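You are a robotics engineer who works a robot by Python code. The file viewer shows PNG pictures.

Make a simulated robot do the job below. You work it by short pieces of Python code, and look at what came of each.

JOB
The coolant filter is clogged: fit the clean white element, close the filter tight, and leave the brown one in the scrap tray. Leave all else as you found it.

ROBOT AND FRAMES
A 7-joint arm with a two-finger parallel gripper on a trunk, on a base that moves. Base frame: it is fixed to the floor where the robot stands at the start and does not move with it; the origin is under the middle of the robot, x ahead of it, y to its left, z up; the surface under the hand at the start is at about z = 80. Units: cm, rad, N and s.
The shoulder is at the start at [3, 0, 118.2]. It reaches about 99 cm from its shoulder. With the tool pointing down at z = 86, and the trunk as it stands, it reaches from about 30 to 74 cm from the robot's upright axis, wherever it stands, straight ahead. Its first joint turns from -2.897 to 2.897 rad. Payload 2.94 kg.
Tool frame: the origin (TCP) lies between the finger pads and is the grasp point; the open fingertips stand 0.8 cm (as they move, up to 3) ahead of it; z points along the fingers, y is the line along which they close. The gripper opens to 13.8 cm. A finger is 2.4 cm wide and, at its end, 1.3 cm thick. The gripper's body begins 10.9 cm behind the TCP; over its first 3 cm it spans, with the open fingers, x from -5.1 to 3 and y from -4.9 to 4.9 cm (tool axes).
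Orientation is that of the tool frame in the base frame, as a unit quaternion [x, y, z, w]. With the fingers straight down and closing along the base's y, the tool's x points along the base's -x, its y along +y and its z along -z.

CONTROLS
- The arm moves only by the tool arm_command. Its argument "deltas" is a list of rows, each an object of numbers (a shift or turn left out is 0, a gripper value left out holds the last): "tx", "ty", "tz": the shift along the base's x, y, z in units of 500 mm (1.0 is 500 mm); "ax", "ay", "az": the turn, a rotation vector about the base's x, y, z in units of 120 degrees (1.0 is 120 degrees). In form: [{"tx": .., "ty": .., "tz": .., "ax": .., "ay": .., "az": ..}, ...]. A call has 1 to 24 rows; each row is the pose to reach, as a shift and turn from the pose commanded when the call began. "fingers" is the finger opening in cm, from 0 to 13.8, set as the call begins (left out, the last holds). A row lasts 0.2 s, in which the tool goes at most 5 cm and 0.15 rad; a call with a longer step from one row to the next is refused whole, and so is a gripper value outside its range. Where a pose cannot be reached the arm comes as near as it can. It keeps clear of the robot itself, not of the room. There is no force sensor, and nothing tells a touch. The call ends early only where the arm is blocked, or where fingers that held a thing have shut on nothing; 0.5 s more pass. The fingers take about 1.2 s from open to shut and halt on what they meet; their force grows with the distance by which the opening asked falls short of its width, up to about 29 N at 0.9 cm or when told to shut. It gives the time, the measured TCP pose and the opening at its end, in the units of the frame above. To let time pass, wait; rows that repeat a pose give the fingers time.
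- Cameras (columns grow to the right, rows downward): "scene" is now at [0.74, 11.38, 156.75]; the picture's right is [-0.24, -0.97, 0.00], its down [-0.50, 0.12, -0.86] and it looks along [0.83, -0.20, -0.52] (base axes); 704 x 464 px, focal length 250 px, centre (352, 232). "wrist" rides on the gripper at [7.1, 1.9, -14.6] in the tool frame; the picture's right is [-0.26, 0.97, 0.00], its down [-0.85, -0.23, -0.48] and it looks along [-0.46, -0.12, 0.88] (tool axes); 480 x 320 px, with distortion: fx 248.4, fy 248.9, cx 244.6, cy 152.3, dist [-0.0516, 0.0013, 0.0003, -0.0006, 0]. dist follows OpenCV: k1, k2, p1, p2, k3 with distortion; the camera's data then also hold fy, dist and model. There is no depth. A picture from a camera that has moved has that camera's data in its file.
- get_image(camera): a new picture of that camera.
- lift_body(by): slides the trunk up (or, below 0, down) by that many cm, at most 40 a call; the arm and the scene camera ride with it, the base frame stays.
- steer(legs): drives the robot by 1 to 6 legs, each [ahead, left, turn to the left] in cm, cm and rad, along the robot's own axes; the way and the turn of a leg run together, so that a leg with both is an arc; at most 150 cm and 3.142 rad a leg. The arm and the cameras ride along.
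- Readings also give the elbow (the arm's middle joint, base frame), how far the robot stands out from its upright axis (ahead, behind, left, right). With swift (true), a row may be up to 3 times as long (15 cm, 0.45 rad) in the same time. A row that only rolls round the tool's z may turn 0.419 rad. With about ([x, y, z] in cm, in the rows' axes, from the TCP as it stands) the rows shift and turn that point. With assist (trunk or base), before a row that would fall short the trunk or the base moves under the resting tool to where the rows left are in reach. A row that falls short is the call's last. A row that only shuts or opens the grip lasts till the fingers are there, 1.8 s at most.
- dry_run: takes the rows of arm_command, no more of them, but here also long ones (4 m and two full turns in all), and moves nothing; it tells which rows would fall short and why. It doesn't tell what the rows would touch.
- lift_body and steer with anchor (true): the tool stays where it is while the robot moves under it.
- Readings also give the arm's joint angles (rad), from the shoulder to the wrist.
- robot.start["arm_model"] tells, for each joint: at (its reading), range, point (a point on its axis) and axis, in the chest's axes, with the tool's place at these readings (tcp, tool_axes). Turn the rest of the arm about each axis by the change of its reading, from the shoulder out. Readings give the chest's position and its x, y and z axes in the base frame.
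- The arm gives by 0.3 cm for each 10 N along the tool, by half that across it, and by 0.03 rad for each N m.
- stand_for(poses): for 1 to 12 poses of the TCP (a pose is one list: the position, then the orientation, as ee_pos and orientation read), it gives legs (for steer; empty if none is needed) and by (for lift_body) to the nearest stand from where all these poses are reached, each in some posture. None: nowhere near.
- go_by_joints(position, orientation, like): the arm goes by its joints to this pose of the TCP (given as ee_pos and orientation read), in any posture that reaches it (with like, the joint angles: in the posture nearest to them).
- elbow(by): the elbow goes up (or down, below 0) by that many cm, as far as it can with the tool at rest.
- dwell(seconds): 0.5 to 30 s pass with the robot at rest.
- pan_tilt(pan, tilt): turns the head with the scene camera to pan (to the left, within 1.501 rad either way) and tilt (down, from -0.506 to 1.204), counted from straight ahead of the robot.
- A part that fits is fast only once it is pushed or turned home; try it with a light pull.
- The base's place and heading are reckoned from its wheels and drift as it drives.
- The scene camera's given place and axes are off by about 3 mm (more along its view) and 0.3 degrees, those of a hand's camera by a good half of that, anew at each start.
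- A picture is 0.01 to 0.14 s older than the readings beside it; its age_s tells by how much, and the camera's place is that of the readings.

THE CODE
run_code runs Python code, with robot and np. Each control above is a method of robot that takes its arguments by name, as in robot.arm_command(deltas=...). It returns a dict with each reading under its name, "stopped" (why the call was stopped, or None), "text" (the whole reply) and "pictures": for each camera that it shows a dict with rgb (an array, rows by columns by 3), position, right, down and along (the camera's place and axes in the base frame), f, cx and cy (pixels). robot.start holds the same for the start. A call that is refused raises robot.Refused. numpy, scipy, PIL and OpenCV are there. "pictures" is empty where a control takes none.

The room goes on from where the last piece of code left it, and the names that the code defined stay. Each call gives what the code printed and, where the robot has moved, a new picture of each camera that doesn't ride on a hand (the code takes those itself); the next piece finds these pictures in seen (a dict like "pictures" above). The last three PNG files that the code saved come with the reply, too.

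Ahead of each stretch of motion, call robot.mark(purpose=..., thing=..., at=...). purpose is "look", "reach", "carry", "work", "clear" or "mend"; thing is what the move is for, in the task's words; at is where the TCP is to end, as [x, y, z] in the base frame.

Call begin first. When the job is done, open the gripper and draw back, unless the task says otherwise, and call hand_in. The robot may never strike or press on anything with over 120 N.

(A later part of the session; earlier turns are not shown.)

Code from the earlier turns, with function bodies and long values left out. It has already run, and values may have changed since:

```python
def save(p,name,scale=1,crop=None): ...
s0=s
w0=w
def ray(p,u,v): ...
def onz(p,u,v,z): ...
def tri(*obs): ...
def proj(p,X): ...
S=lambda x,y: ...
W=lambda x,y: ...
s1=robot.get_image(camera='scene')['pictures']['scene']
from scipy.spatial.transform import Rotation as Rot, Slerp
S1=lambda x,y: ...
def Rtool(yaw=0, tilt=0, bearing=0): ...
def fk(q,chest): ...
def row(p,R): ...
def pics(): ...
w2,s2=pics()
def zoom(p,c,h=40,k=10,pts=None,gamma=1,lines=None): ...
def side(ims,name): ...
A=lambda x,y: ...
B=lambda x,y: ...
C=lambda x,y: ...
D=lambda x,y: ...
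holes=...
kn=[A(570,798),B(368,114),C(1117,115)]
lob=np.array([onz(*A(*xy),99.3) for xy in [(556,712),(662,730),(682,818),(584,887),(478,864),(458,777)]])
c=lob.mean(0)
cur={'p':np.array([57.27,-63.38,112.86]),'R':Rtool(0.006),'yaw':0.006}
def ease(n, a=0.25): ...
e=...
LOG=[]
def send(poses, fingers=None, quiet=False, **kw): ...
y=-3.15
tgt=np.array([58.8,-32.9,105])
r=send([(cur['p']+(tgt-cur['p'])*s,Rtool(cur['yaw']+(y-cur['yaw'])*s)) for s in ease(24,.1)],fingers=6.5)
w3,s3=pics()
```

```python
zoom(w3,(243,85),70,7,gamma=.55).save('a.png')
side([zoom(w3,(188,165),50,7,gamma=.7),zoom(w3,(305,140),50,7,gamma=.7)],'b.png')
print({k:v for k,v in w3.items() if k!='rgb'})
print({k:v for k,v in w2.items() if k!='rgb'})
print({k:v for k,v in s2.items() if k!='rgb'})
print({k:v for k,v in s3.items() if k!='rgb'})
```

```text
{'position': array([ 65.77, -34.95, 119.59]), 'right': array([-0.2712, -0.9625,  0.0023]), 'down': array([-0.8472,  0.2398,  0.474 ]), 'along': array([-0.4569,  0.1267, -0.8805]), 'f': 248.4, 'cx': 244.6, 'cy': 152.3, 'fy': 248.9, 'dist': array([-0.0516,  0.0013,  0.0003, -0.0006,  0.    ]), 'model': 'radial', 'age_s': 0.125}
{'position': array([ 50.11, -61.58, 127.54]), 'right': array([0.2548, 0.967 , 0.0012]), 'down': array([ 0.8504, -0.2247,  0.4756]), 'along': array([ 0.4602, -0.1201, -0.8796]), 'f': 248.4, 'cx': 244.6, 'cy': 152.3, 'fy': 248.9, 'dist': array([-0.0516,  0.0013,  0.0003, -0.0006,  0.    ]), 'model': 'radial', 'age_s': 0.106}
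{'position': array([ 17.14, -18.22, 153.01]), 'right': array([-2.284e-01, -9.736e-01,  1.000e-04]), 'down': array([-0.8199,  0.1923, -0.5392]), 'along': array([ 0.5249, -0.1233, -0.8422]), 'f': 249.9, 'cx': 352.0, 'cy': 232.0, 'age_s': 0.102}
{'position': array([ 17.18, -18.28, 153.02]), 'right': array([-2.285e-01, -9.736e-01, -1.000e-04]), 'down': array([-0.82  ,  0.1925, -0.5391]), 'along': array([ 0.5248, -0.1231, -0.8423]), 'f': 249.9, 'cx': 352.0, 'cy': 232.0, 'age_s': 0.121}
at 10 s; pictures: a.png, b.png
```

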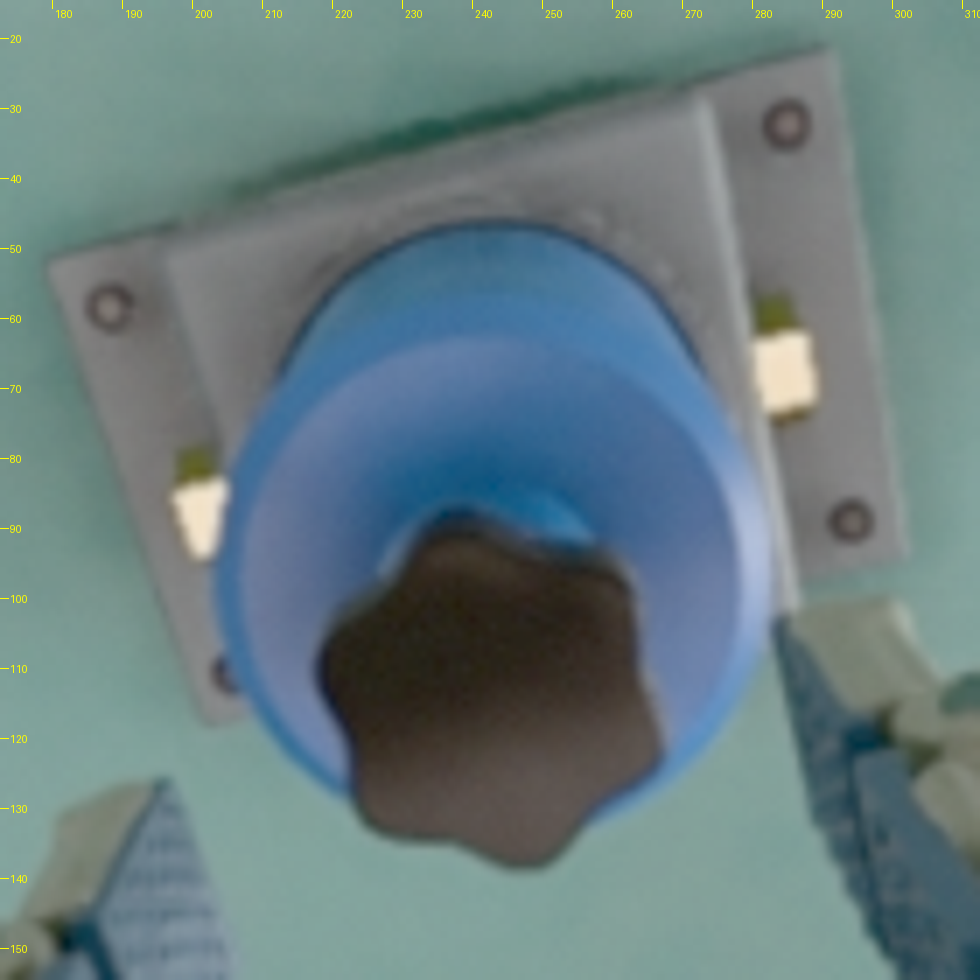

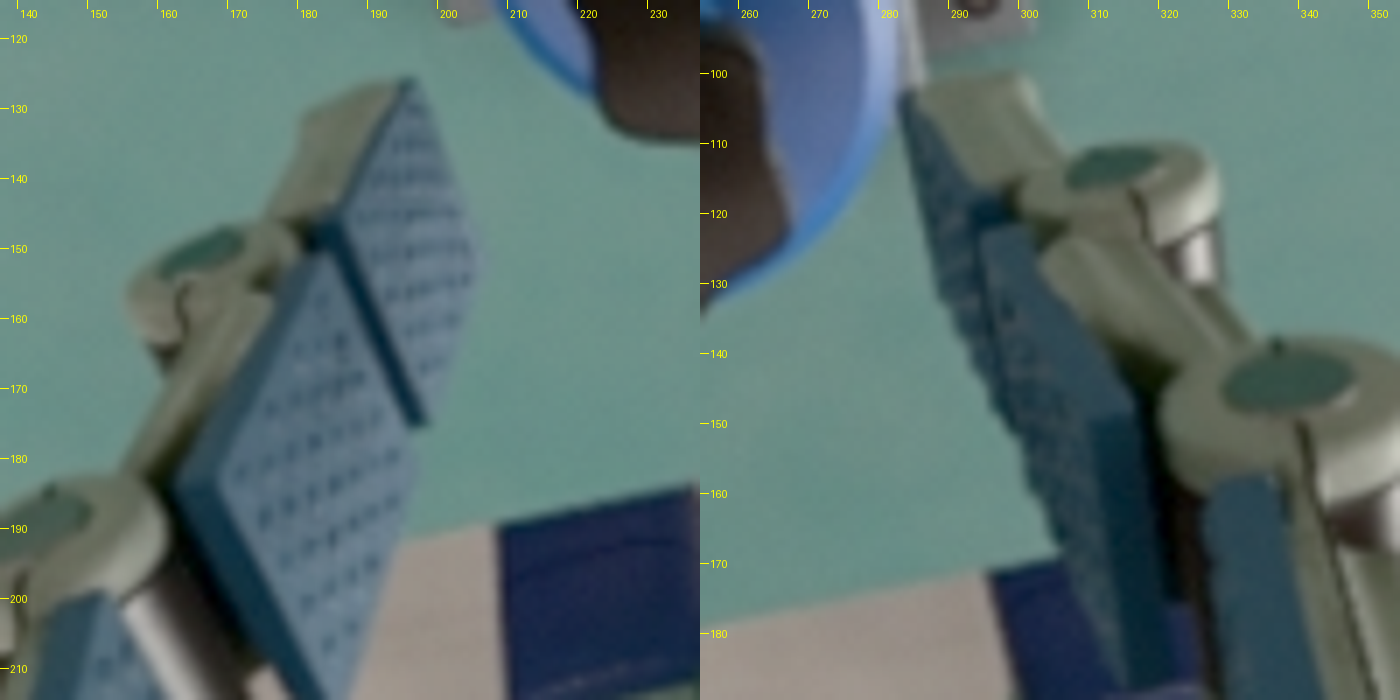

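```python
from scipy.optimize import least_squares
def camR(p):
    M=np.c_[p['right'],p['down'],p['along']];U,_,V=np.linalg.svd(M);return U@V
Rtc=Rtool().as_matrix().T@camR(w0); ptc=Rtool().as_matrix().T@(w0['position']-np.array([38.49,-33.56,112.84]))
def toolpose(w):
    R=camR(w)@Rtc.T; return np.array(w['position'])-R@ptc,R
def adj(p,d):
    R=camR(p);q=dict(p);q['position']=np.array(p['position'])+R@d[:3];R=R@Rot.from_rotvec(d[3:6]).as_matrix()
    q['right'],q['down'],q['along']=R.T;return q
def drift(p,d):
    Rz=Rot.from_rotvec([0,0,d[2]]).as_matrix();q=dict(p);q['position']=Rz@p['position']+[d[0],d[1],0]
    for k in('right','down','along'):q[k]=Rz@p[k]
    return q
E=lambda x,y:(w3,173+x/7-.5,15+y/7-.5)
F1=lambda x,y:(w3,138+x/7-.5,115+y/7-.5)
F2=lambda x,y:(w3,255+(x-700)/7-.5,90+y/7-.5)
P0=dict(cx=58.8,cy=-32.9,zp=81,a=4.2,b=7.3,th=-.03,zk=99.3,rk=2.28,ph=0,tz=2.6,hw=1.1,tz2=0,kx=58.5,ky=-54.3,kz=80.6,ex=81,ey=-7.5,ez=89.5,ux=74,uy=-54.6,uz=106.6)
def hole(sx,sy): return lambda P:[P['cx']+sx*P['a']*np.cos(P['th'])-sy*P['b']*np.sin(P['th']),P['cy']+sx*P['a']*np.sin(P['th'])+sy*P['b']*np.cos(P['th']),P['zp']]
def lobe(k): return lambda P:[P['cx']+P['rk']*np.cos(P['ph']+k*np.pi/3),P['cy']+P['rk']*np.sin(P['ph']+k*np.pi/3),P['zk']]
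def tip(w,sx,y,key='tz'):
    p,R=toolpose(w); return lambda P:p+R@np.array([sx*P['hw'],y,P[key]])
HF=dict(NL=hole(-1,1),NR=hole(-1,-1),FL=hole(1,1),FR=hole(1,-1))
OBS=[]
for k,v in holes.items():
    for o in v: OBS.append((o,HF[k],.25))
OBS+=[(E(110,307),HF['FL'],.25),(E(787,124),HF['FR'],.25),(E(851,521),HF['NR'],.25),(E(233,673),HF['NL'],.5)]
for k,xy in zip([3,2,1,0,-1,-2],[(556,712),(662,730),(682,818),(584,887),(478,864),(458,777)]): OBS.append((A(*xy),lobe(k),.7))
for k,xy in zip([0,-1,-2,3,2,1],[(452,530),(622,572),(662,755),(530,871),(366,828),(324,645)]): OBS.append((E(*xy),lobe(k),.9))
KN=lambda P:[P['cx'],P['cy'],P['zk']]
OBS+=[(kn[1],KN,.4),(kn[2],KN,.4)]
CK=lambda P:[P['kx'],P['ky'],P['kz']]
OBS+=[(W(360,355),CK,.7),(D(558,785),CK,.7),((w3,1153/3-.5,110/3-.5),CK,.7),(S(785,512),CK,.7),((s2,425,226),CK,1)]
EL=lambda P:[P['ex'],P['ey'],P['ez']]
OBS+=[(o,EL,.3) for o in e]
OBS+=[(F1(416,77),tip(w3,1,-3.2),1),(F1(484,262),tip(w3,-1,-3.2),1),(F2(897,94),tip(w3,1,3.2),1),(F2(938,298),tip(w3,-1,3.2),1),(F1(341,222),tip(w3,1,-3.2,'tz2'),1),(F1(431,424),tip(w3,-1,-3.2,'tz2'),1)]
def BA(verbose=True):
    ids=[]
    for (p,u,v),f,s in OBS:
        if id(p) not in ids: ids.append(id(p))
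    pm={id(o[0]):o[0] for o,_,_ in OBS}
    keys=list(P0);n=len(keys);early=[id(w0),id(s0),id(s1)]
    sig=np.r_[[.15]*3,[.003]*3,.3,.3,.5,[.005]*3,.5,.5,.01,np.tile([.04]*3+[.001]*3,len(ids))]
    def res(x):
        P=dict(zip(keys,x[:n]));c=x[n:]*sig;cams={}
        for j,i in enumerate(ids):
            p=pm[i];q=adj(p,(c[:6] if 'dist' in p else c[6:12])+c[15+6*j:21+6*j])
            cams[i]=drift(q,c[12:15]) if i in early else q
        return np.r_[np.concatenate([(proj(cams[id(p)],f(P))[0]-[u,v])/s for (p,u,v),f,s in OBS]),x[n:]]
    o=least_squares(res,np.r_[[P0[k] for k in keys],np.zeros(len(sig))],loss='soft_l1',f_scale=2)
    sd=np.sqrt(np.diag(np.linalg.pinv(o.jac.T@o.jac)))
    P=dict(zip(keys,o.x[:n]));c=o.x[n:]*sig
    if verbose:
        print({k:(round(float(P[k]),3),round(float(s),2)) for k,s in zip(keys,sd)});print(c[:15].round(4));print(o.fun[:2*len(OBS)].round(1))
    return P,c[:6],c[6:12],c[12:15]
P,CW,CS,DR=BA()
```

```text
code12:51: RuntimeWarning: invalid value encountered in sqrt
  sd=np.sqrt(np.diag(np.linalg.pinv(o.jac.T@o.jac)))
{'cx': (58.652, 0.05), 'cy': (-32.927, 0.05), 'zp': (80.856, 0.24), 'a': (4.178, 0.02), 'b': (7.272, 0.03), 'th': (-0.03, 0.0), 'zk': (99.309, 0.19), 'rk': (2.239, 0.03), 'ph': (-0.038, 0.01), 'tz': (2.401, 0.2), 'hw': (1.136, 0.03), 'tz2': (-0.938, 0.2), 'kx': (58.393, 0.08), 'ky': (-54.301, 0.1), 'kz': (80.531, 0.29), 'ex': (80.659, 0.42), 'ey': (-7.735, 0.16), 'ez': (89.111, 0.47), 'ux': (79.259, 0.0), 'uy': (-55.853, nan), 'uz': (108.693, 0.0)}
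[ 3.070e-02  1.105e-01  4.540e-02  1.700e-03  3.200e-03  1.800e-03
  2.307e-01  1.162e-01  1.475e-01 -4.100e-03 -2.000e-04  1.000e-03
  1.624e-01 -2.026e-01  1.300e-03]
[-0.   0.4  0.2  0.5 -0.4  0.6 -0.5  0.1 -0.6 -0.2 -0.4 -0.3 -0.1 -0.4
  0.1 -0.2  0.6  0.3 -0.1  0.1  0.6  0.1 -0.1  0.3  0.4  0.2  0.1 -0.3
  0.4  0.3  0.6 -0.  -0.2 -0.1 -0.8 -0.6  0.4  1.  -0.5  1.   0.5 -0.8
  0.1 -1.   0.  -0.8 -1.1 -0.4  0.8  1.3  0.2 -0.4  0.3 -0.9 -0.4 -1.2
 -1.7  1.5  0.7 -0.7  0.3 -0.9 -1.5 -0.1  0.2  0.  -0.8 -0.1  0.3 -0.3
  0.  -0.4 -0.  -0.1 -0.  -0.1  0.1  0.2 -0.5  0.1 -0.  -0.  -0.9  0.5
 -0.9 -0.1  1.3 -0.1  1.   0.7]
at 10 s; pictures: none, as the robot has not moved
```

```python
def cal(p):
    q=adj(p,CW if 'dist' in p else CS)
    return drift(q,DR) if any(p is x for x in (w0,s0,s1)) else q
AX=np.array([P['cx'],P['cy']])
def circ(c,r,z,n=48):
    t=np.linspace(0,2*np.pi,n,endpoint=False);return np.c_[c[0]+r*np.cos(t),c[1]+r*np.sin(t),np.full(n,z)]
def tang(o_,c=None):
    c=AX if c is None else c
    o,d=ray(cal(o_[0]),*o_[1:]);t=(c-o[:2])@d[:2]/(d[:2]@d[:2]);X=o+t*d;return round(float(np.linalg.norm(X[:2]-c)),2),round(float(X[2]),2)
def oncyl(o_,r,c=None):
    c=AX if c is None else c
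    o,d=ray(cal(o_[0]),*o_[1:]);a=d[:2]@d[:2];b=(o[:2]-c)@d[:2];cc=(o[:2]-c)@(o[:2]-c)-r*r;t=(-b-np.sqrt(b*b-a*cc))/a;return (o+t*d).round(2)
print('bowl r',tang(A(336,600)),tang(A(733,590)),tang(E(214,590)),tang(E(772,560)))
print('neck r',tang(A(456,645)),tang(A(612,620)))
print('neck bottom',oncyl(A(543,578),1.4),'top',oncyl(A(552,640),1.4),'knob lobe bottom',oncyl(A(553,667),2.24))
print('bowl shoulder',oncyl(A(525,458),3.75),'bottom',oncyl(A(497,250),3.75))
print('s0 neck',oncyl(C(1100,240),1.4),oncyl(C(1104,197),1.4),oncyl(C(1106,190),1.1),oncyl(C(1100,309),3.75),oncyl(C(1085,484),3.75))
pts=np.vstack([circ(AX,1.4,97,24),circ(AX,1.4,95,24),circ(AX,3.75,93.8),circ(AX,3.75,84.5),circ(AX,2.24,99.3,24)])
side([zoom(w0,(277,190),45,8,proj(cal(w0),pts),.55),zoom(s0,(433,288),24,15,proj(cal(s0),pts),.55)],'a.png')
side([zoom(w0,(280,205),25,14,None,.5),zoom(s0,(435,279),12,28,None,.5)],'b.png')
```

```text
bowl r (4.16, 92.87) (4.15, 94.93) (3.58, 100.43) (3.79, 99.83)
neck r (1.71, 94.42) (1.6, 94.51)
neck bottom [ 57.31 -32.52  94.33] top [ 57.29 -32.59  96.36] knob lobe bottom [ 56.43 -32.65  98.18]
bowl shoulder [ 54.95 -32.31  93.38] bottom [ 55.04 -31.91  84.18]
s0 neck [ 57.34 -32.45  94.61] [ 57.41 -32.27  96.59] [ 57.65 -32.47  96.66] [ 55.21 -31.45  93.59] [ 54.95 -32.34  84.88]
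at 10 s; pictures: a.png, b.png
```

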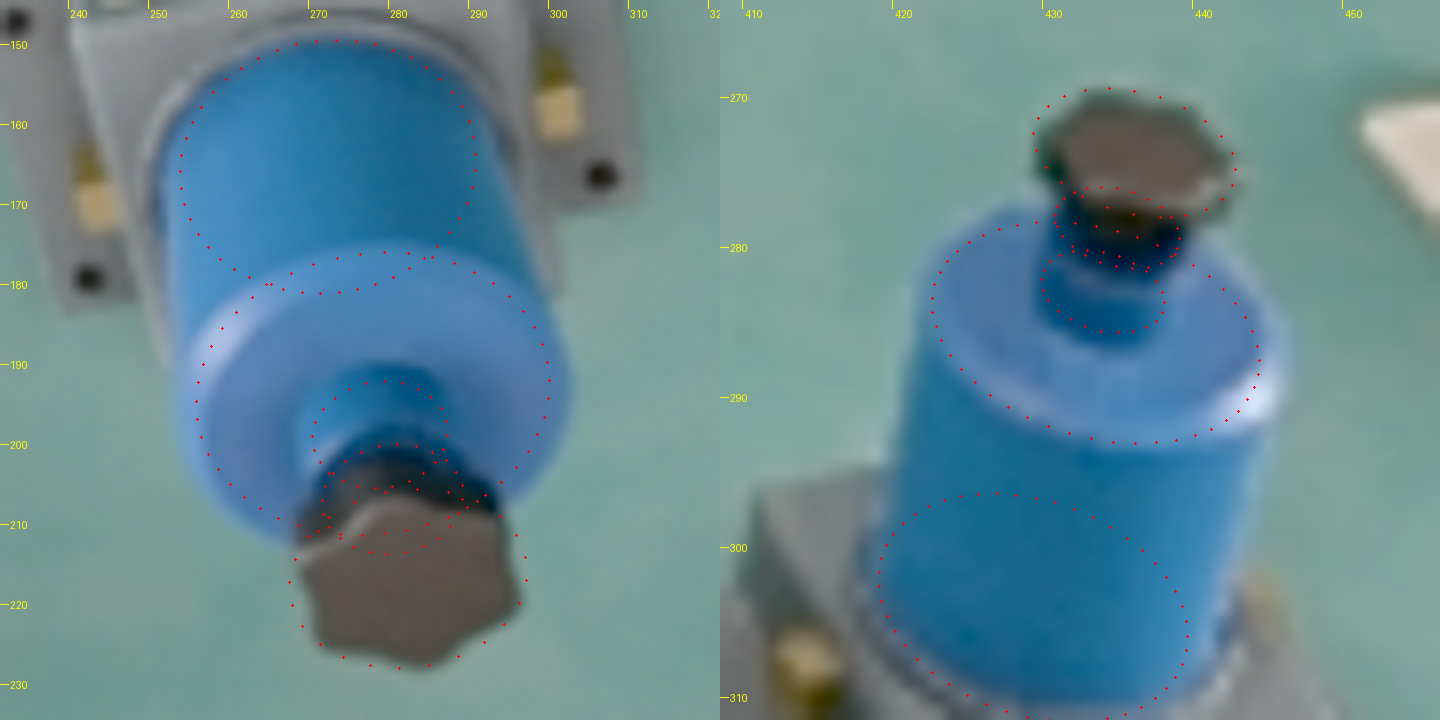

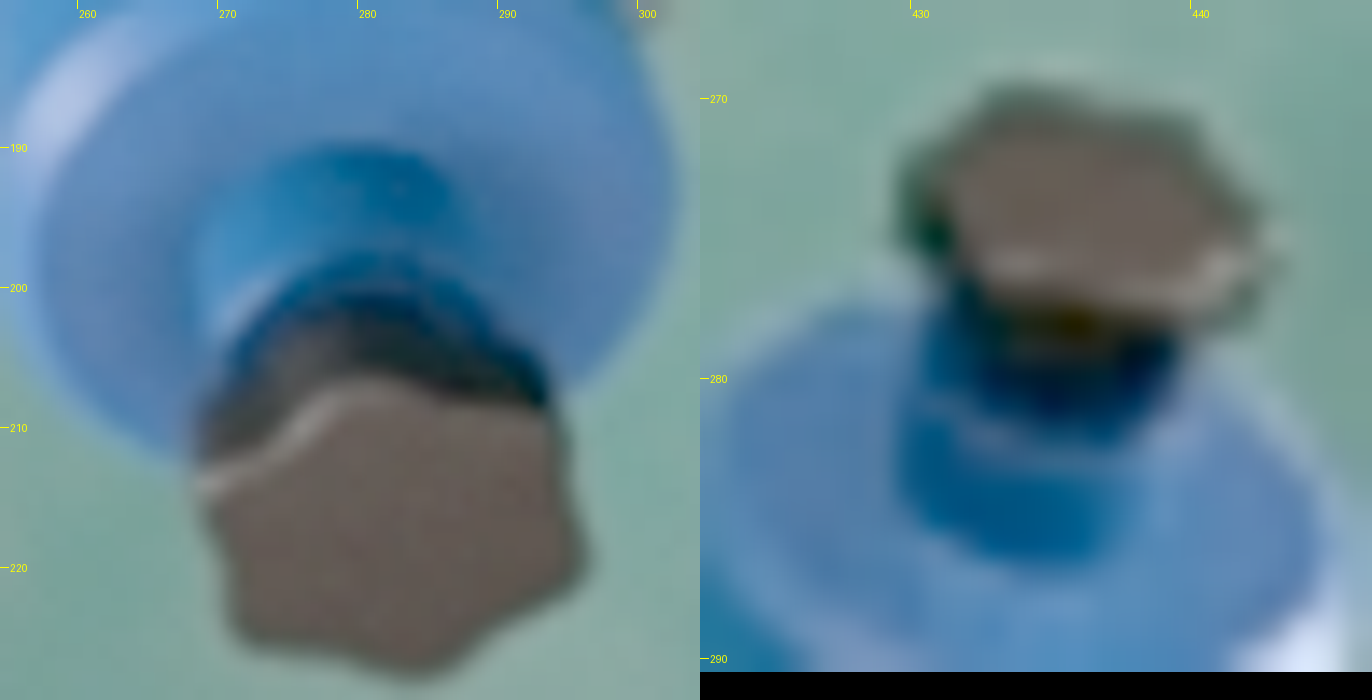

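```python
def move(p=None,yaw=None,n=None,fingers=None,a=.3,**kw):
    p=cur['p'] if p is None else np.array(p,float); yaw=cur['yaw'] if yaw is None else yaw
    if n is None: n=max(2,int(np.ceil(max(np.linalg.norm(p-cur['p'])/4,abs(yaw-cur['yaw'])/.145)/(1-a))))
    r=send([(cur['p']+(p-cur['p'])*s,Rtool(cur['yaw']+(yaw-cur['yaw'])*s)) for s in ease(n,a)],fingers,**kw);cur['yaw']=yaw;return r
def grip(g): return send([(cur['p'],cur['R'])],g)
KX,KY=58.69,-32.93
r=move([KX,KY,99.9],-3.14,n=4)
w4,s4=pics()
r=grip(0)
w5,s5=pics()
pts=np.vstack([circ(AX,2.24,99.3,24),[[*AX,99.3]]])
side([zoom(w,(243,140),70,5,proj(cal(w),pts),.6) for w in (w4,w5)],'a.png'); zoom(s5,(370,200),40,9).save('s.png')
```

```text
t 11.1 ee [58.72, -33.04, 99.75] err [ 0.03 -0.11 -0.15] [-0.     0.002  0.   ] gap 6.41 q [-0.155, 0.276, -0.267, 2.197, 0.113, 0.682, 2.958] stopped None
t 12.2 ee [58.77, -32.85, 99.76] err [ 0.08  0.08 -0.14] [0.002 0.002 0.002] gap 4.5 q [-0.155, 0.274, -0.265, 2.199, 0.115, 0.682, 2.955] stopped None
at 12 s; pictures: scene, a.png, s.png
```

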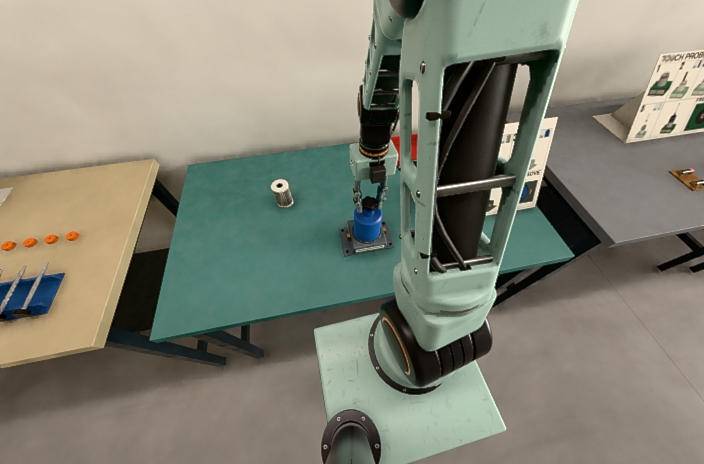

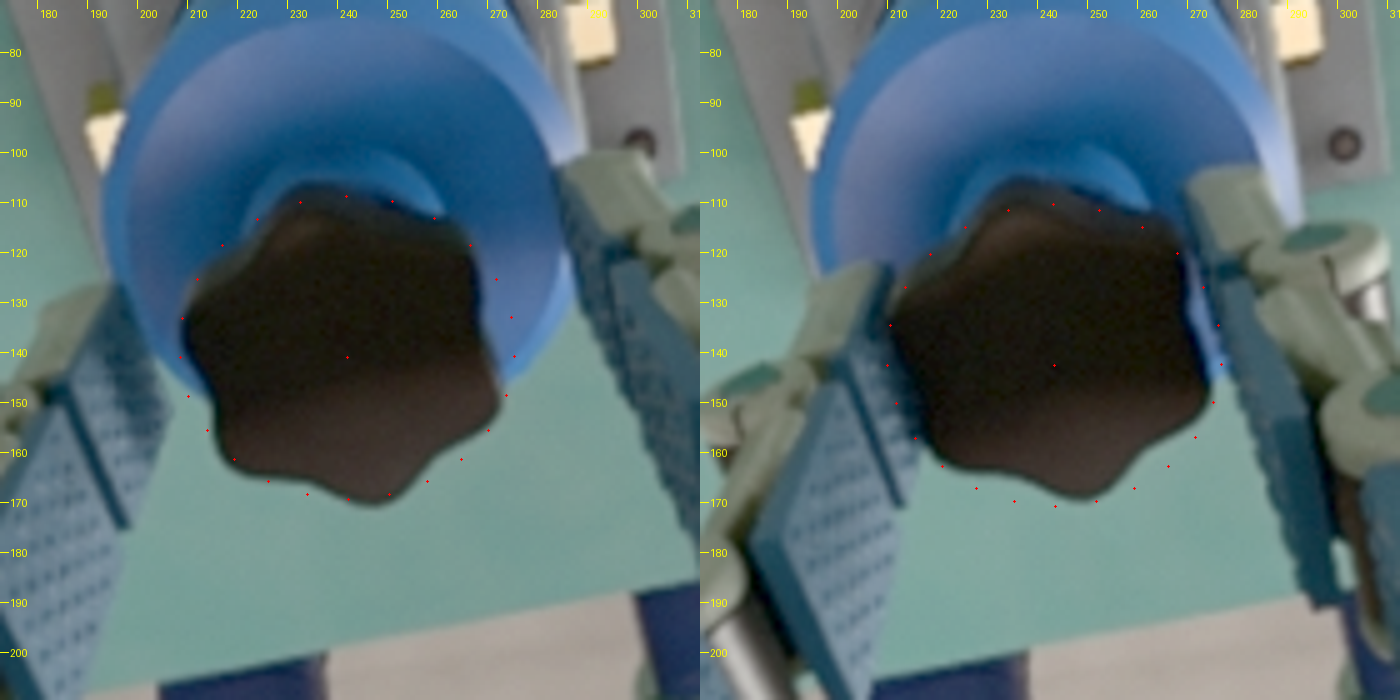

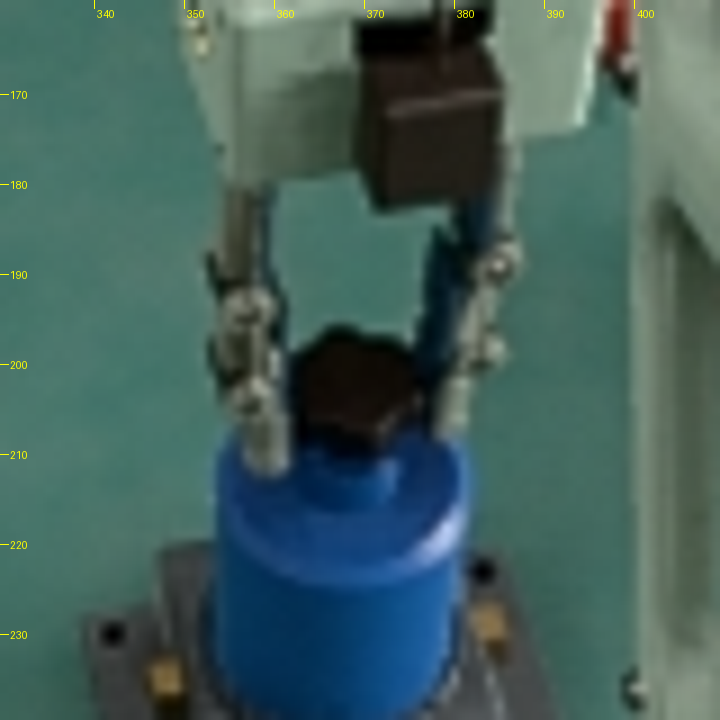

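```python
robot.mark(purpose='work',thing='filter knob (unscrew)',at=[KX,KY,100.1])
try:
    r=move([KX-.02,KY+.03,100.1],2.75,n=18,a=.2)
except robot.Refused as ex:
    print(ex); r=move(None,2.75,n=18,a=.2)
w6,s6=pics()
side([zoom(w,(243,140),70,5,proj(cal(w),pts),.6) for w in (w5,w6)],'a.png'); side([zoom(s,(370,205),25,14,None,.7) for s in (s5,s6)],'s.png')
```

```text
t 16.1 ee [58.83, -32.81, 99.91] err [ 0.16  0.09 -0.19] [ 0.002 -0.    -0.001] gap 4.5 q [0.813, 0.368, 0.827, 2.199, -0.405, 0.731, -2.45] stopped None
at 16 s; pictures: scene, a.png, s.png
```

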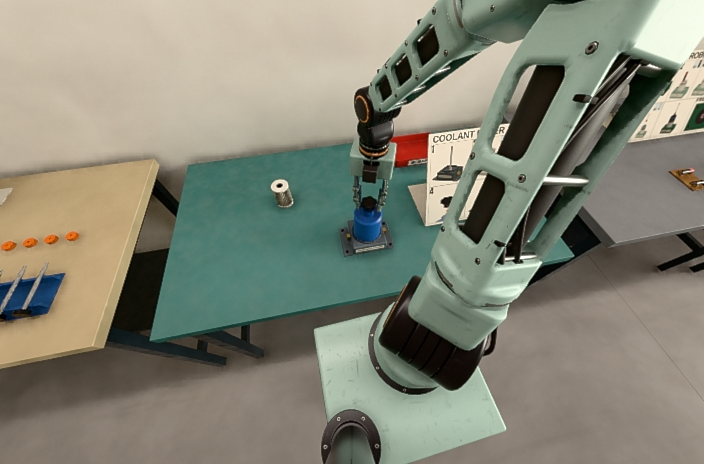

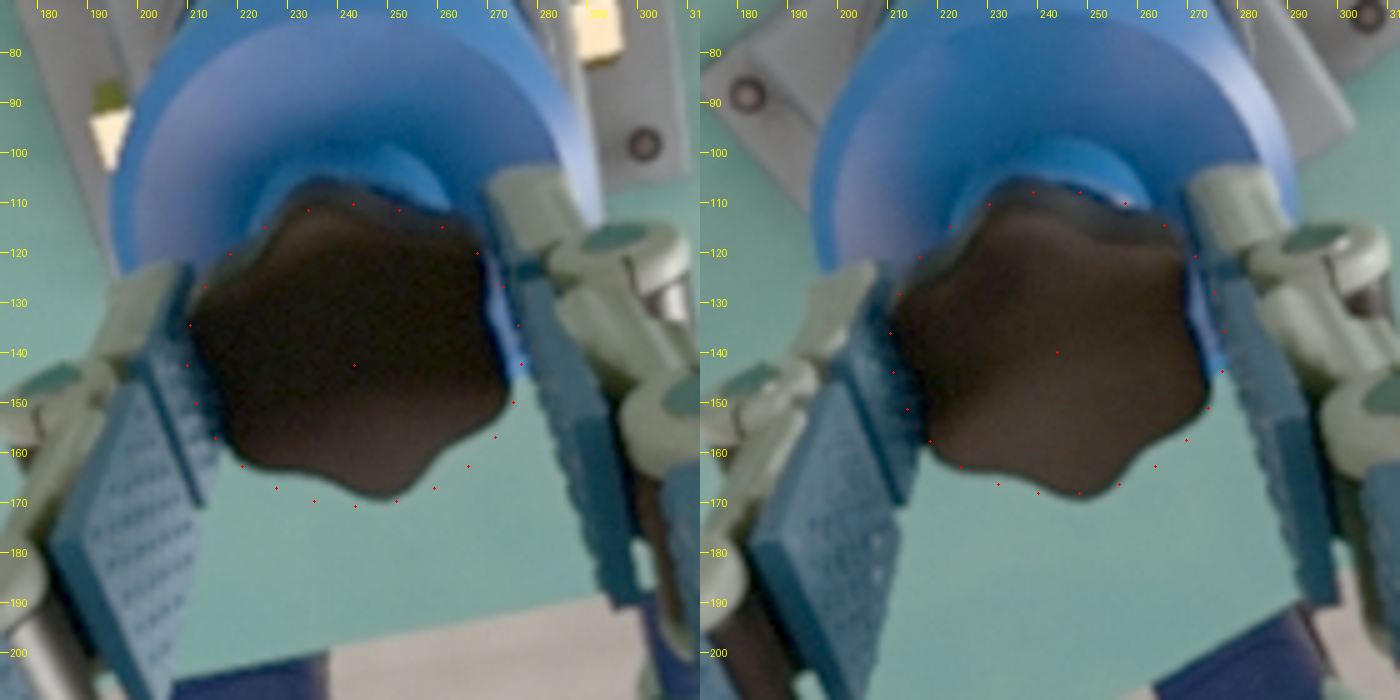

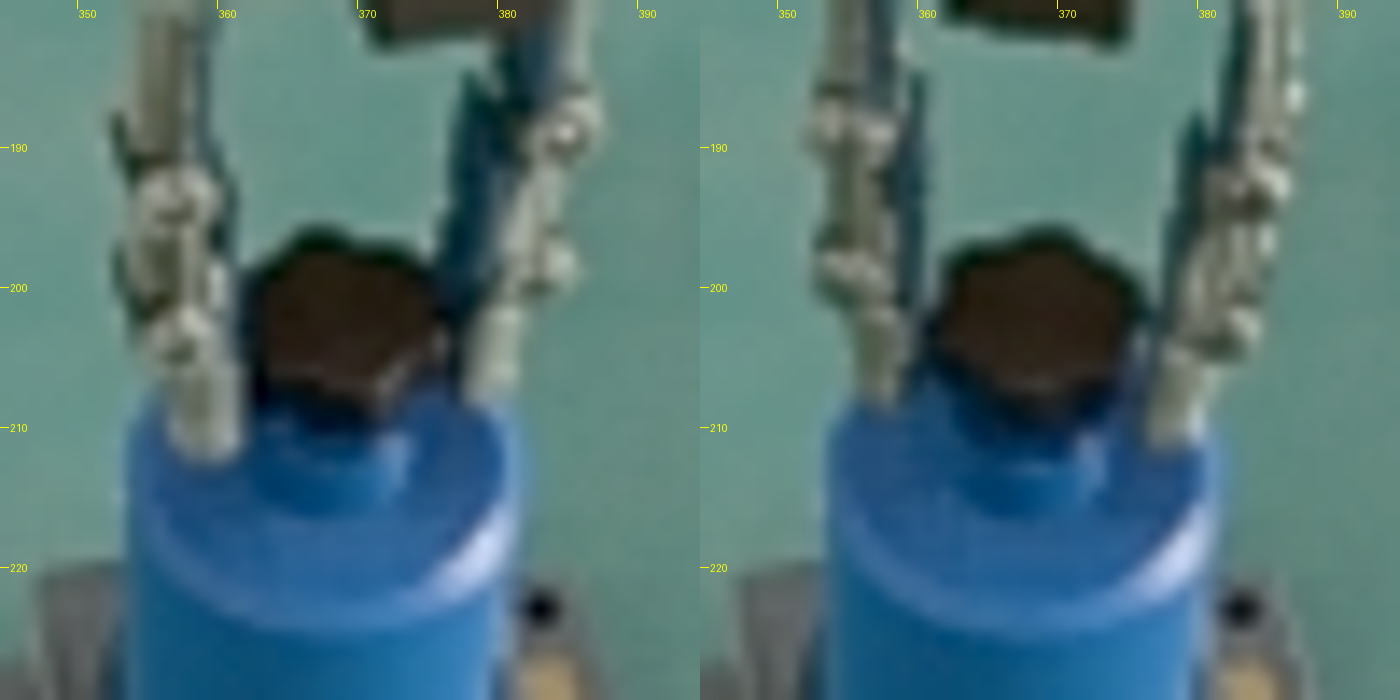

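```python
TURN=5.89
def rewind(yaw,p=None,n=18,g=5.8):
    p=cur['p'] if p is None else np.array(p,float)
    r=send([(cur['p'],cur['R'])]+[(cur['p']+(p-cur['p'])*s,Rtool(cur['yaw']+(yaw-cur['yaw'])*s)) for s in ease(n,.15)],g);cur['yaw']=yaw;return r
r=rewind(-3.14,n=17)
w7,s7=pics()
r=grip(0)
w8,s8=pics()
side([zoom(w,(243,140),70,5,proj(cal(w),pts),.6) for w in (w7,w8)],'a.png')
```

```text
t 20.5 ee [58.7, -32.86, 100.03] err [ 0.03  0.04 -0.07] [0. 0. 0.] gap 5.86 q [-0.204, 0.271, -0.316, 2.197, 0.129, 0.693, 2.946] stopped None
t 21.5 ee [58.7, -32.88, 100.04] err [ 0.03  0.02 -0.06] [-0.002 -0.     0.   ] gap 4.53 q [-0.206, 0.271, -0.318, 2.196, 0.127, 0.693, 2.946] stopped None
at 22 s; pictures: scene, a.png
```

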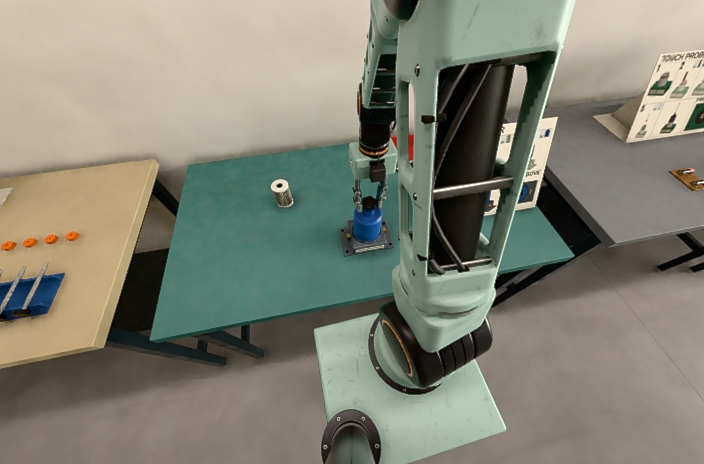

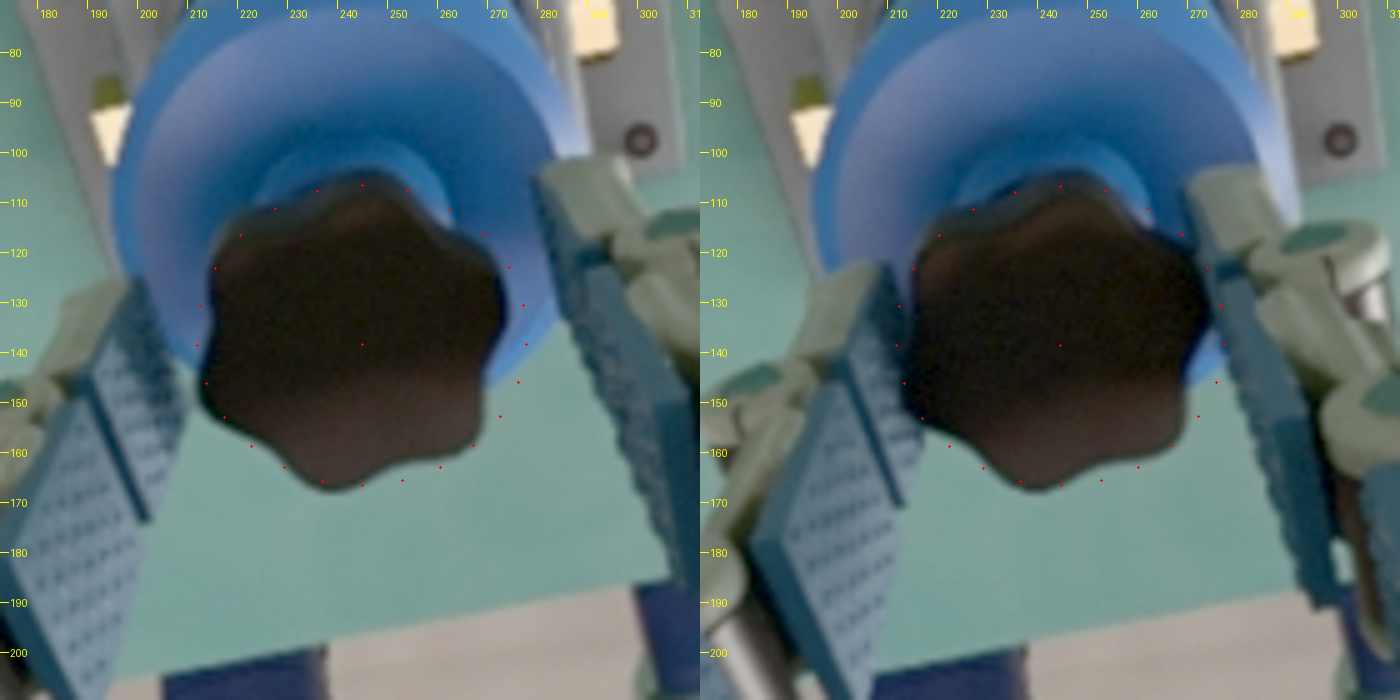

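```python
def stroke(yaw,dz,pull=0,n=18):
    S_=ease(n,.15);p0=cur['p'].copy();y0=cur['yaw']
    r=send([(p0+[0,0,dz*s+pull*max(0,(i+1-(n-4))/4)],Rtool(y0+(yaw-y0)*s)) for i,s in enumerate(S_)]);cur['yaw']=yaw;return r
r=stroke(3.14,.1,.3);TURN+=6.28
w9,s9=pics()
side([zoom(w,(243,130),70,5,None,.6) for w in (w8,w9)],'a.png'); side([zoom(s,(370,205),25,9,None,.7) for s in (s5,s8,s9)],'s.png')
```

```text
t 25.6 ee [58.69, -32.82, 100.24] err [ 0.02  0.08 -0.26] [ 0.     0.004 -0.002] gap 4.53 q [0.901, 0.394, 0.937, 2.196, -0.466, 0.763, -2.784] stopped None
at 26 s; pictures: scene, a.png, s.png
```

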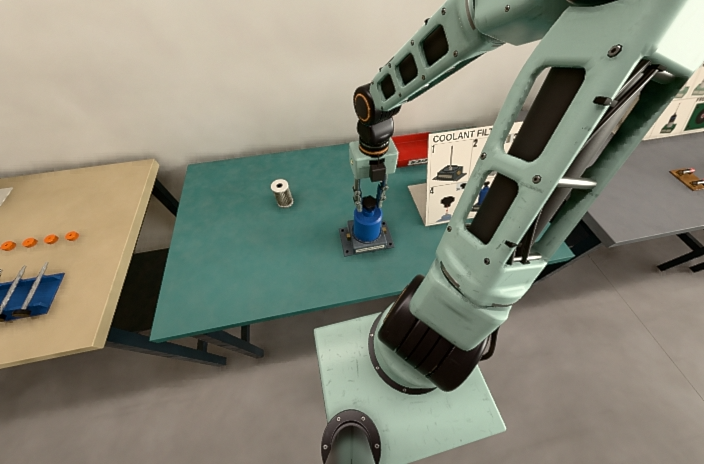

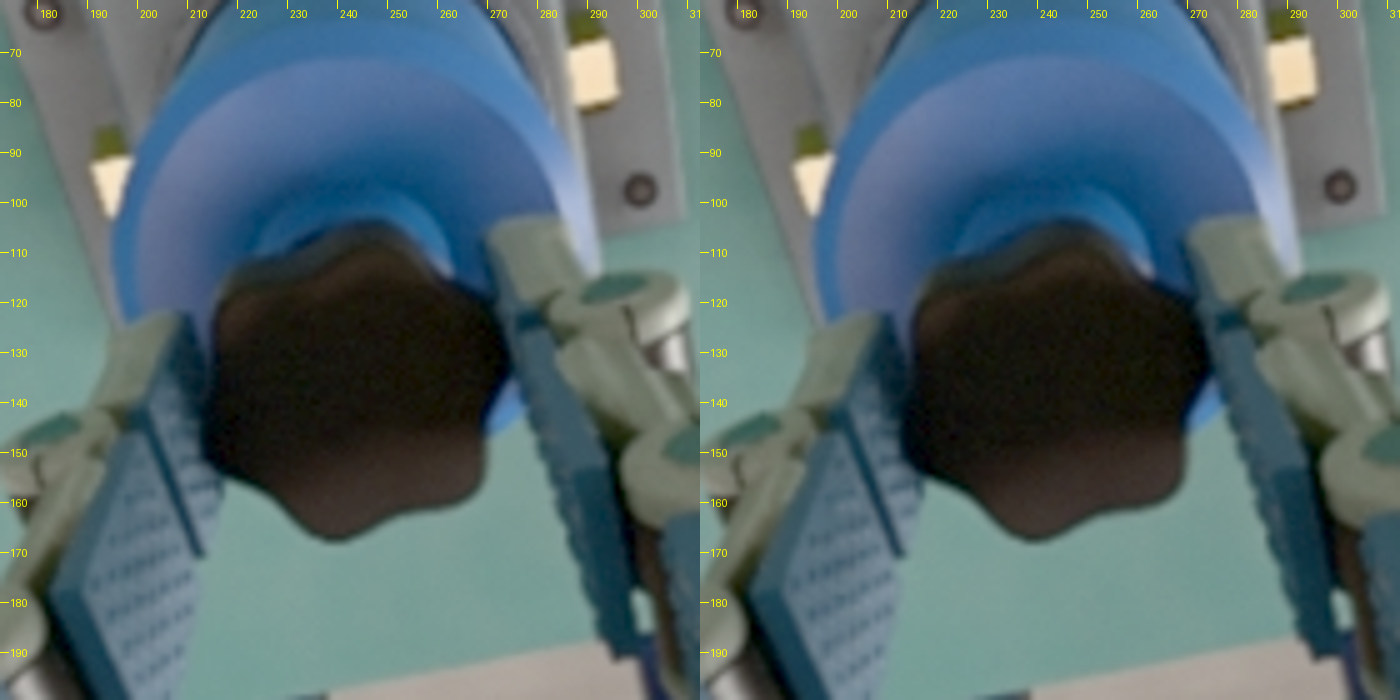

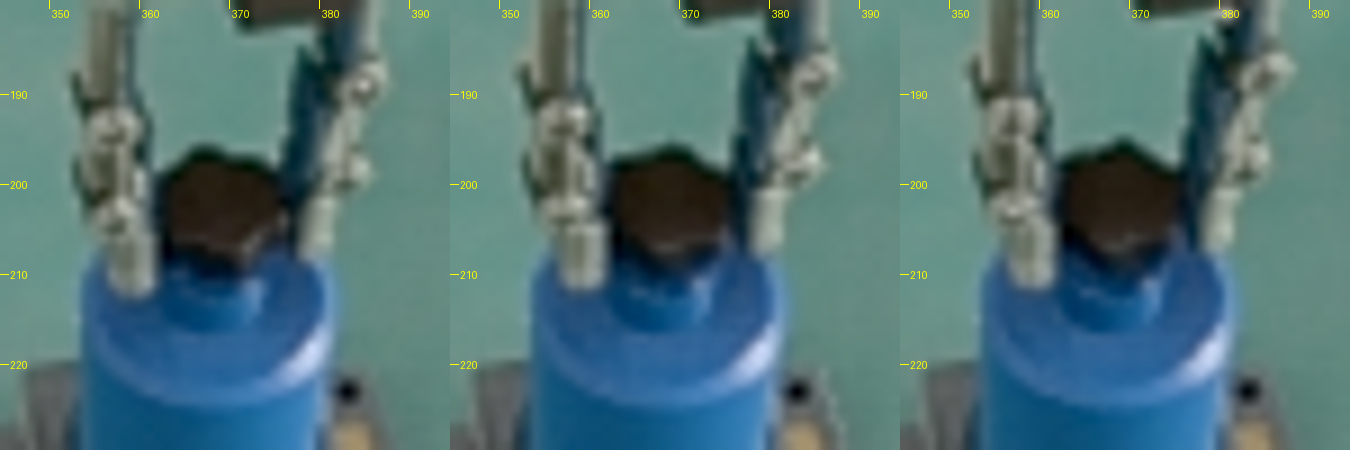

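```python
KX,KY=58.67,-32.90
rewind(-3.14,[KX,KY,100.2]);grip(0)
w10,s10=pics()
r=stroke(3.14,.15,.4);TURN+=6.28
w11,s11=pics()
side([zoom(w,(243,130),70,5,None,.6) for w in (w10,w11)],'a.png'); side([zoom(s,(370,205),25,9,None,.7) for s in (s5,s10,s11)],'s.png')
```

```text
t 29.9 ee [58.75, -32.79, 100.09] err [ 0.08  0.11 -0.11] [0.002 0.    0.   ] gap 5.74 q [-0.178, 0.265, -0.288, 2.197, 0.117, 0.695, 2.955] stopped None
t 31.0 ee [58.75, -32.79, 100.11] err [ 0.08  0.11 -0.09] [0.002 0.    0.   ] gap 4.51 q [-0.178, 0.265, -0.29, 2.197, 0.117, 0.695, 2.957] stopped None
t 34.9 ee [58.68, -32.93, 100.27] err [ 0.01 -0.03 -0.48] [ 0.002  0.002 -0.   ] gap 4.51 q [0.888, 0.386, 0.92, 2.196, -0.447, 0.761, -2.801] stopped None
at 35 s; pictures: scene, a.png, s.png
```

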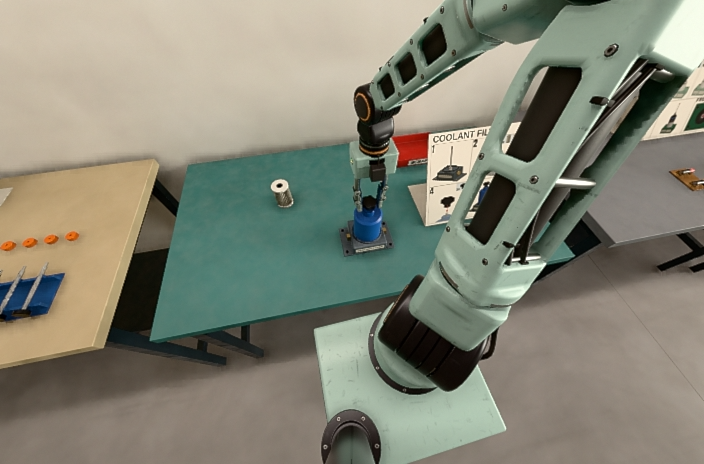

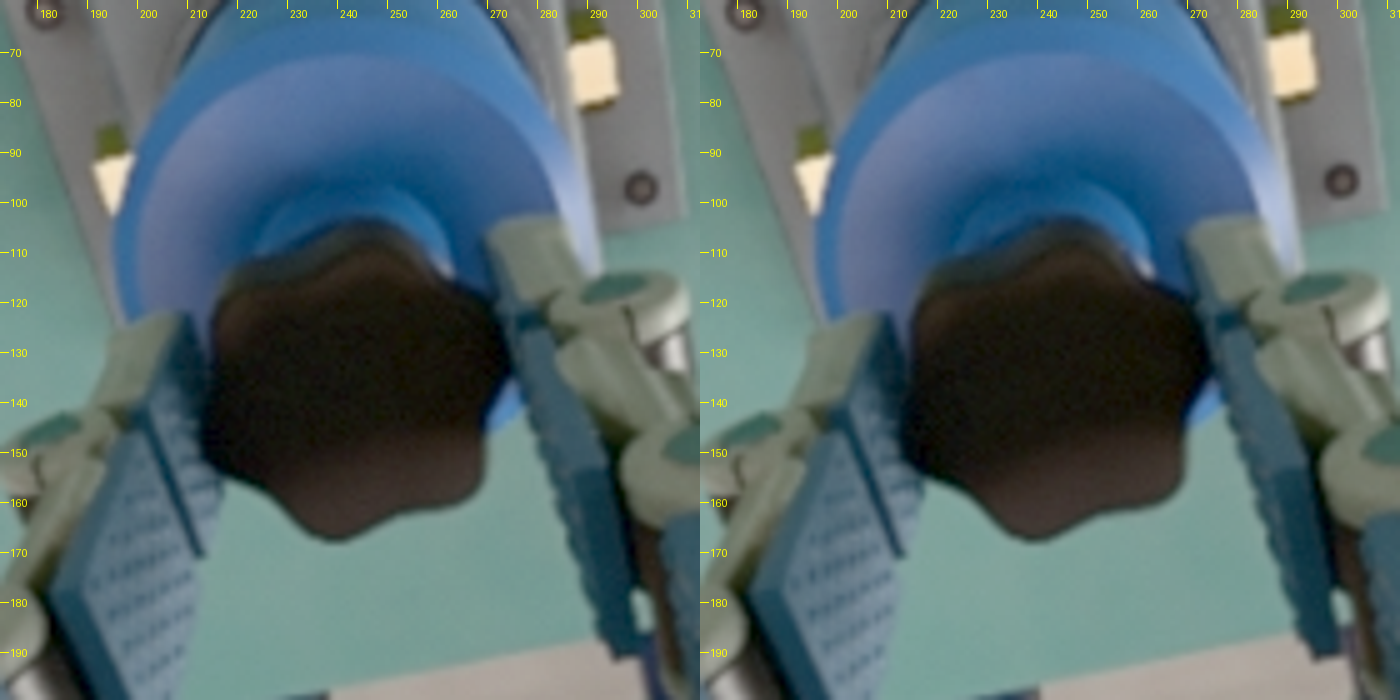

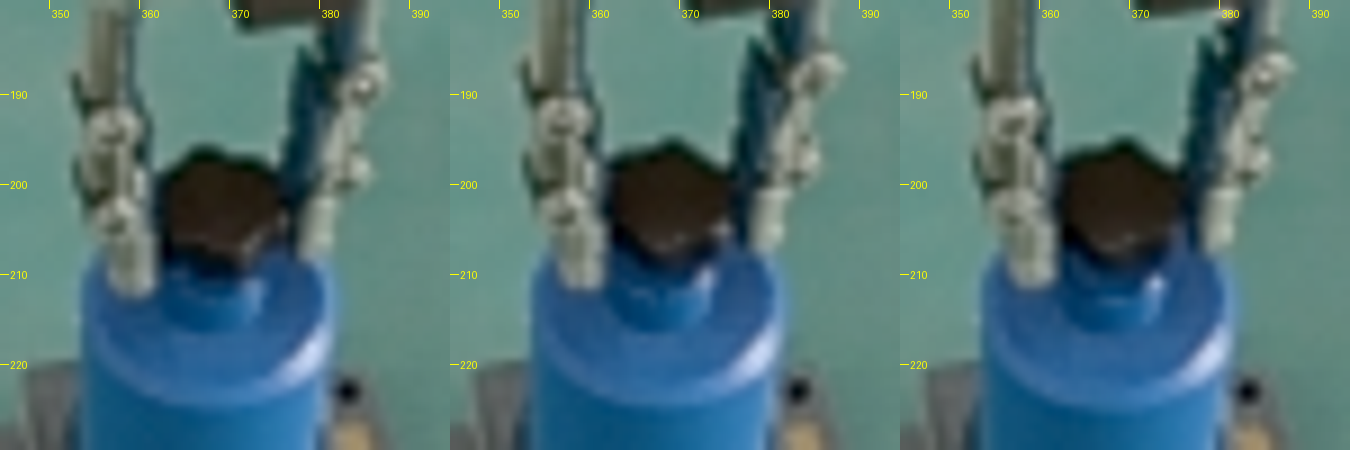

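```python
rewind(-3.14,[KX,KY,100.33]);r0=grip(0)
w10,s10=pics()
r=stroke(3.14,.14,.4);TURN+=6.28
print('rise',r['ee_pos'][2]-r0['ee_pos'][2])
w11,s11=pics()
side([zoom(w,(243,130),70,5,None,.6) for w in (w10,w11)],'a.png'); side([zoom(s,(370,205),25,9,None,.7) for s in (s5,s10,s11)],'s.png')
```

```text
t 39.5 ee [58.64, -32.93, 100.26] err [-0.03 -0.03 -0.07] [ 0.002 -0.002  0.   ] gap 5.83 q [-0.173, 0.26, -0.284, 2.199, 0.115, 0.693, 2.955] stopped None
t 40.6 ee [58.64, -32.93, 100.27] err [-0.03 -0.03 -0.06] [ 0.002 -0.004  0.   ] gap 4.53 q [-0.173, 0.26, -0.284, 2.201, 0.115, 0.693, 2.957] stopped None
t 44.5 ee [58.63, -32.82, 100.51] err [-0.04  0.08 -0.36] [ 0.     0.002 -0.   ] gap 4.53 q [0.915, 0.387, 0.949, 2.197, -0.457, 0.766, -2.793] stopped None
rise 0.2400000000000091
at 45 s; pictures: scene, a.png, s.png
```

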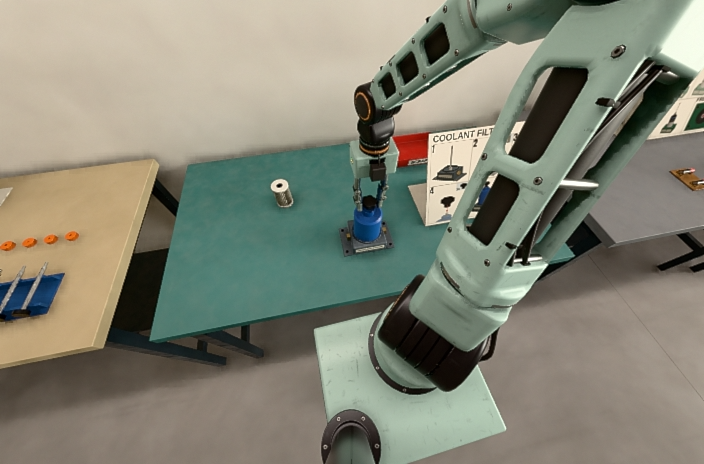

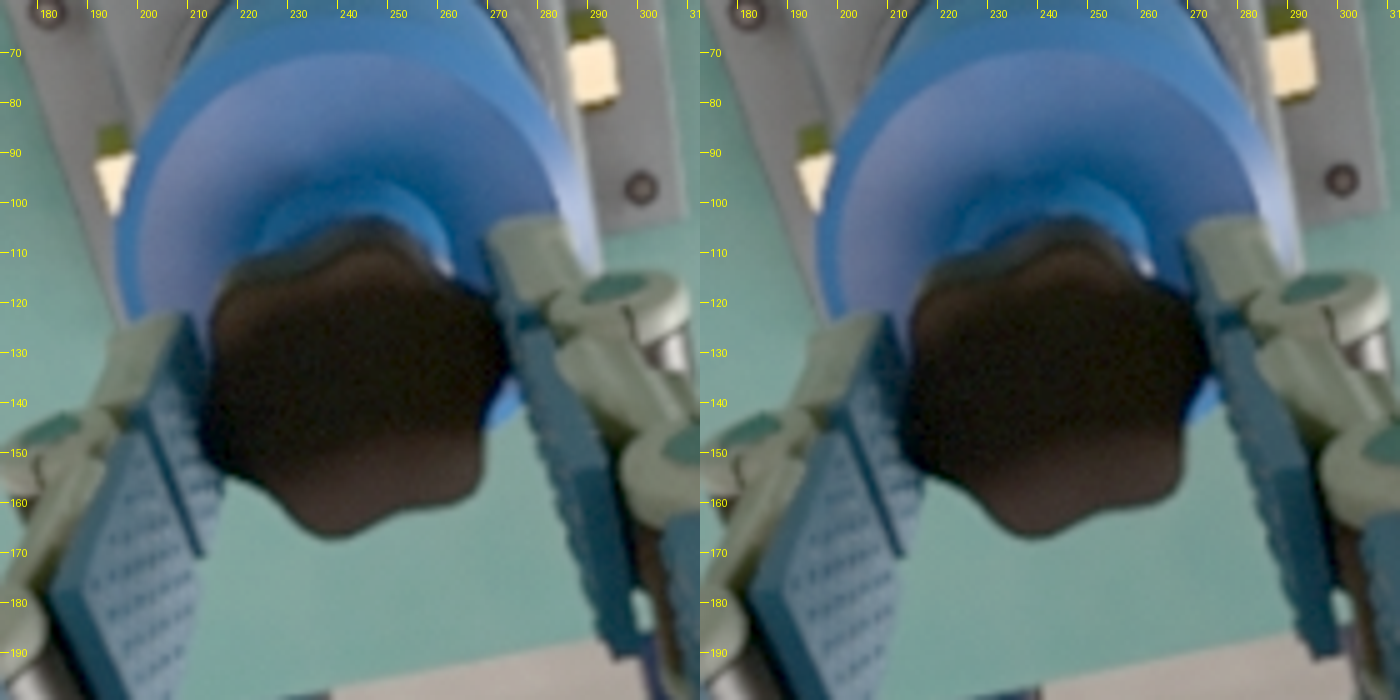

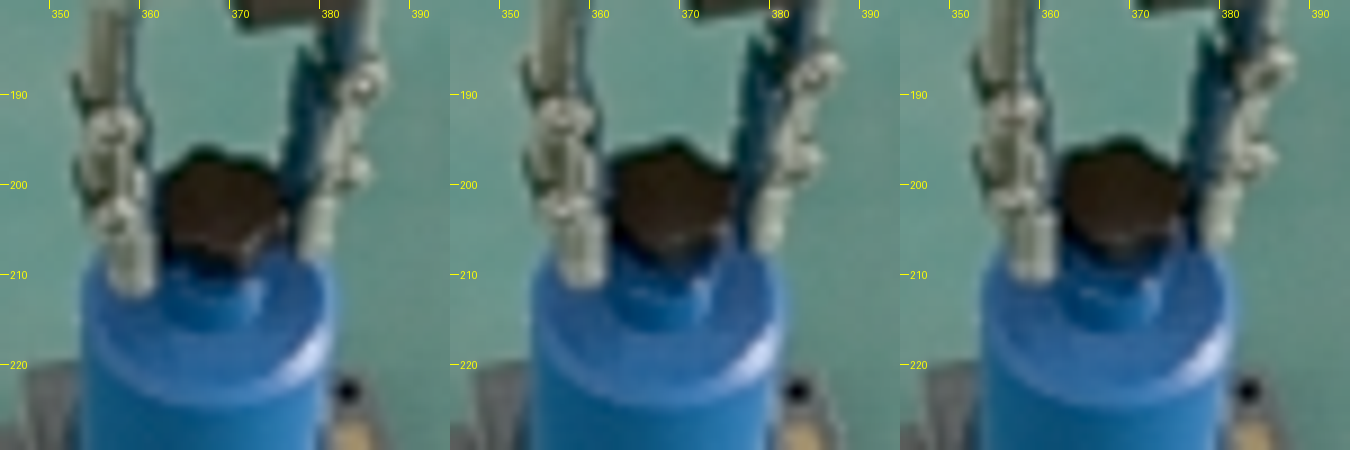

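```python
zg=100.33
for i in range(2):
    zg+=.125
    rewind(-3.14,[KX,KY,zg]);r0=grip(0)
    w10,s10=pics()
    r=stroke(3.14,.13,.42);TURN+=6.28
    rise=r['ee_pos'][2]-r0['ee_pos'][2];print('rise',rise,TURN/6.283)
    if rise>.36 or r['stopped']: break
w11,s11=pics()
side([zoom(w,(243,130),70,5,None,.6) for w in (w10,w11)],'a.png'); side([zoom(s,(370,205),25,9,None,.7) for s in (s5,s10,s11)],'s.png')
```

```text
t 48.9 ee [58.68, -32.81, 100.42] err [ 0.01  0.09 -0.03] [ 0.006  0.002 -0.002] gap 5.78 q [-0.152, 0.257, -0.26, 2.194, 0.108, 0.705, 2.967] stopped None
t 50.0 ee [58.73, -32.89, 100.5] err [0.06 0.01 0.05] [0.004 0.002 0.   ] gap 4.51 q [-0.15, 0.257, -0.26, 2.194, 0.106, 0.705, 2.965] stopped None
t 54.0 ee [58.68, -32.89, 101.0] err [ 0.01  0.01 -0.  ] [-0.004  0.     0.004] gap 4.51 q [0.918, 0.375, 0.956, 2.192, -0.445, 0.778, -2.803] stopped None
rise 0.5 4.935540346968009
at 54 s; pictures: scene, a.png, s.png
```

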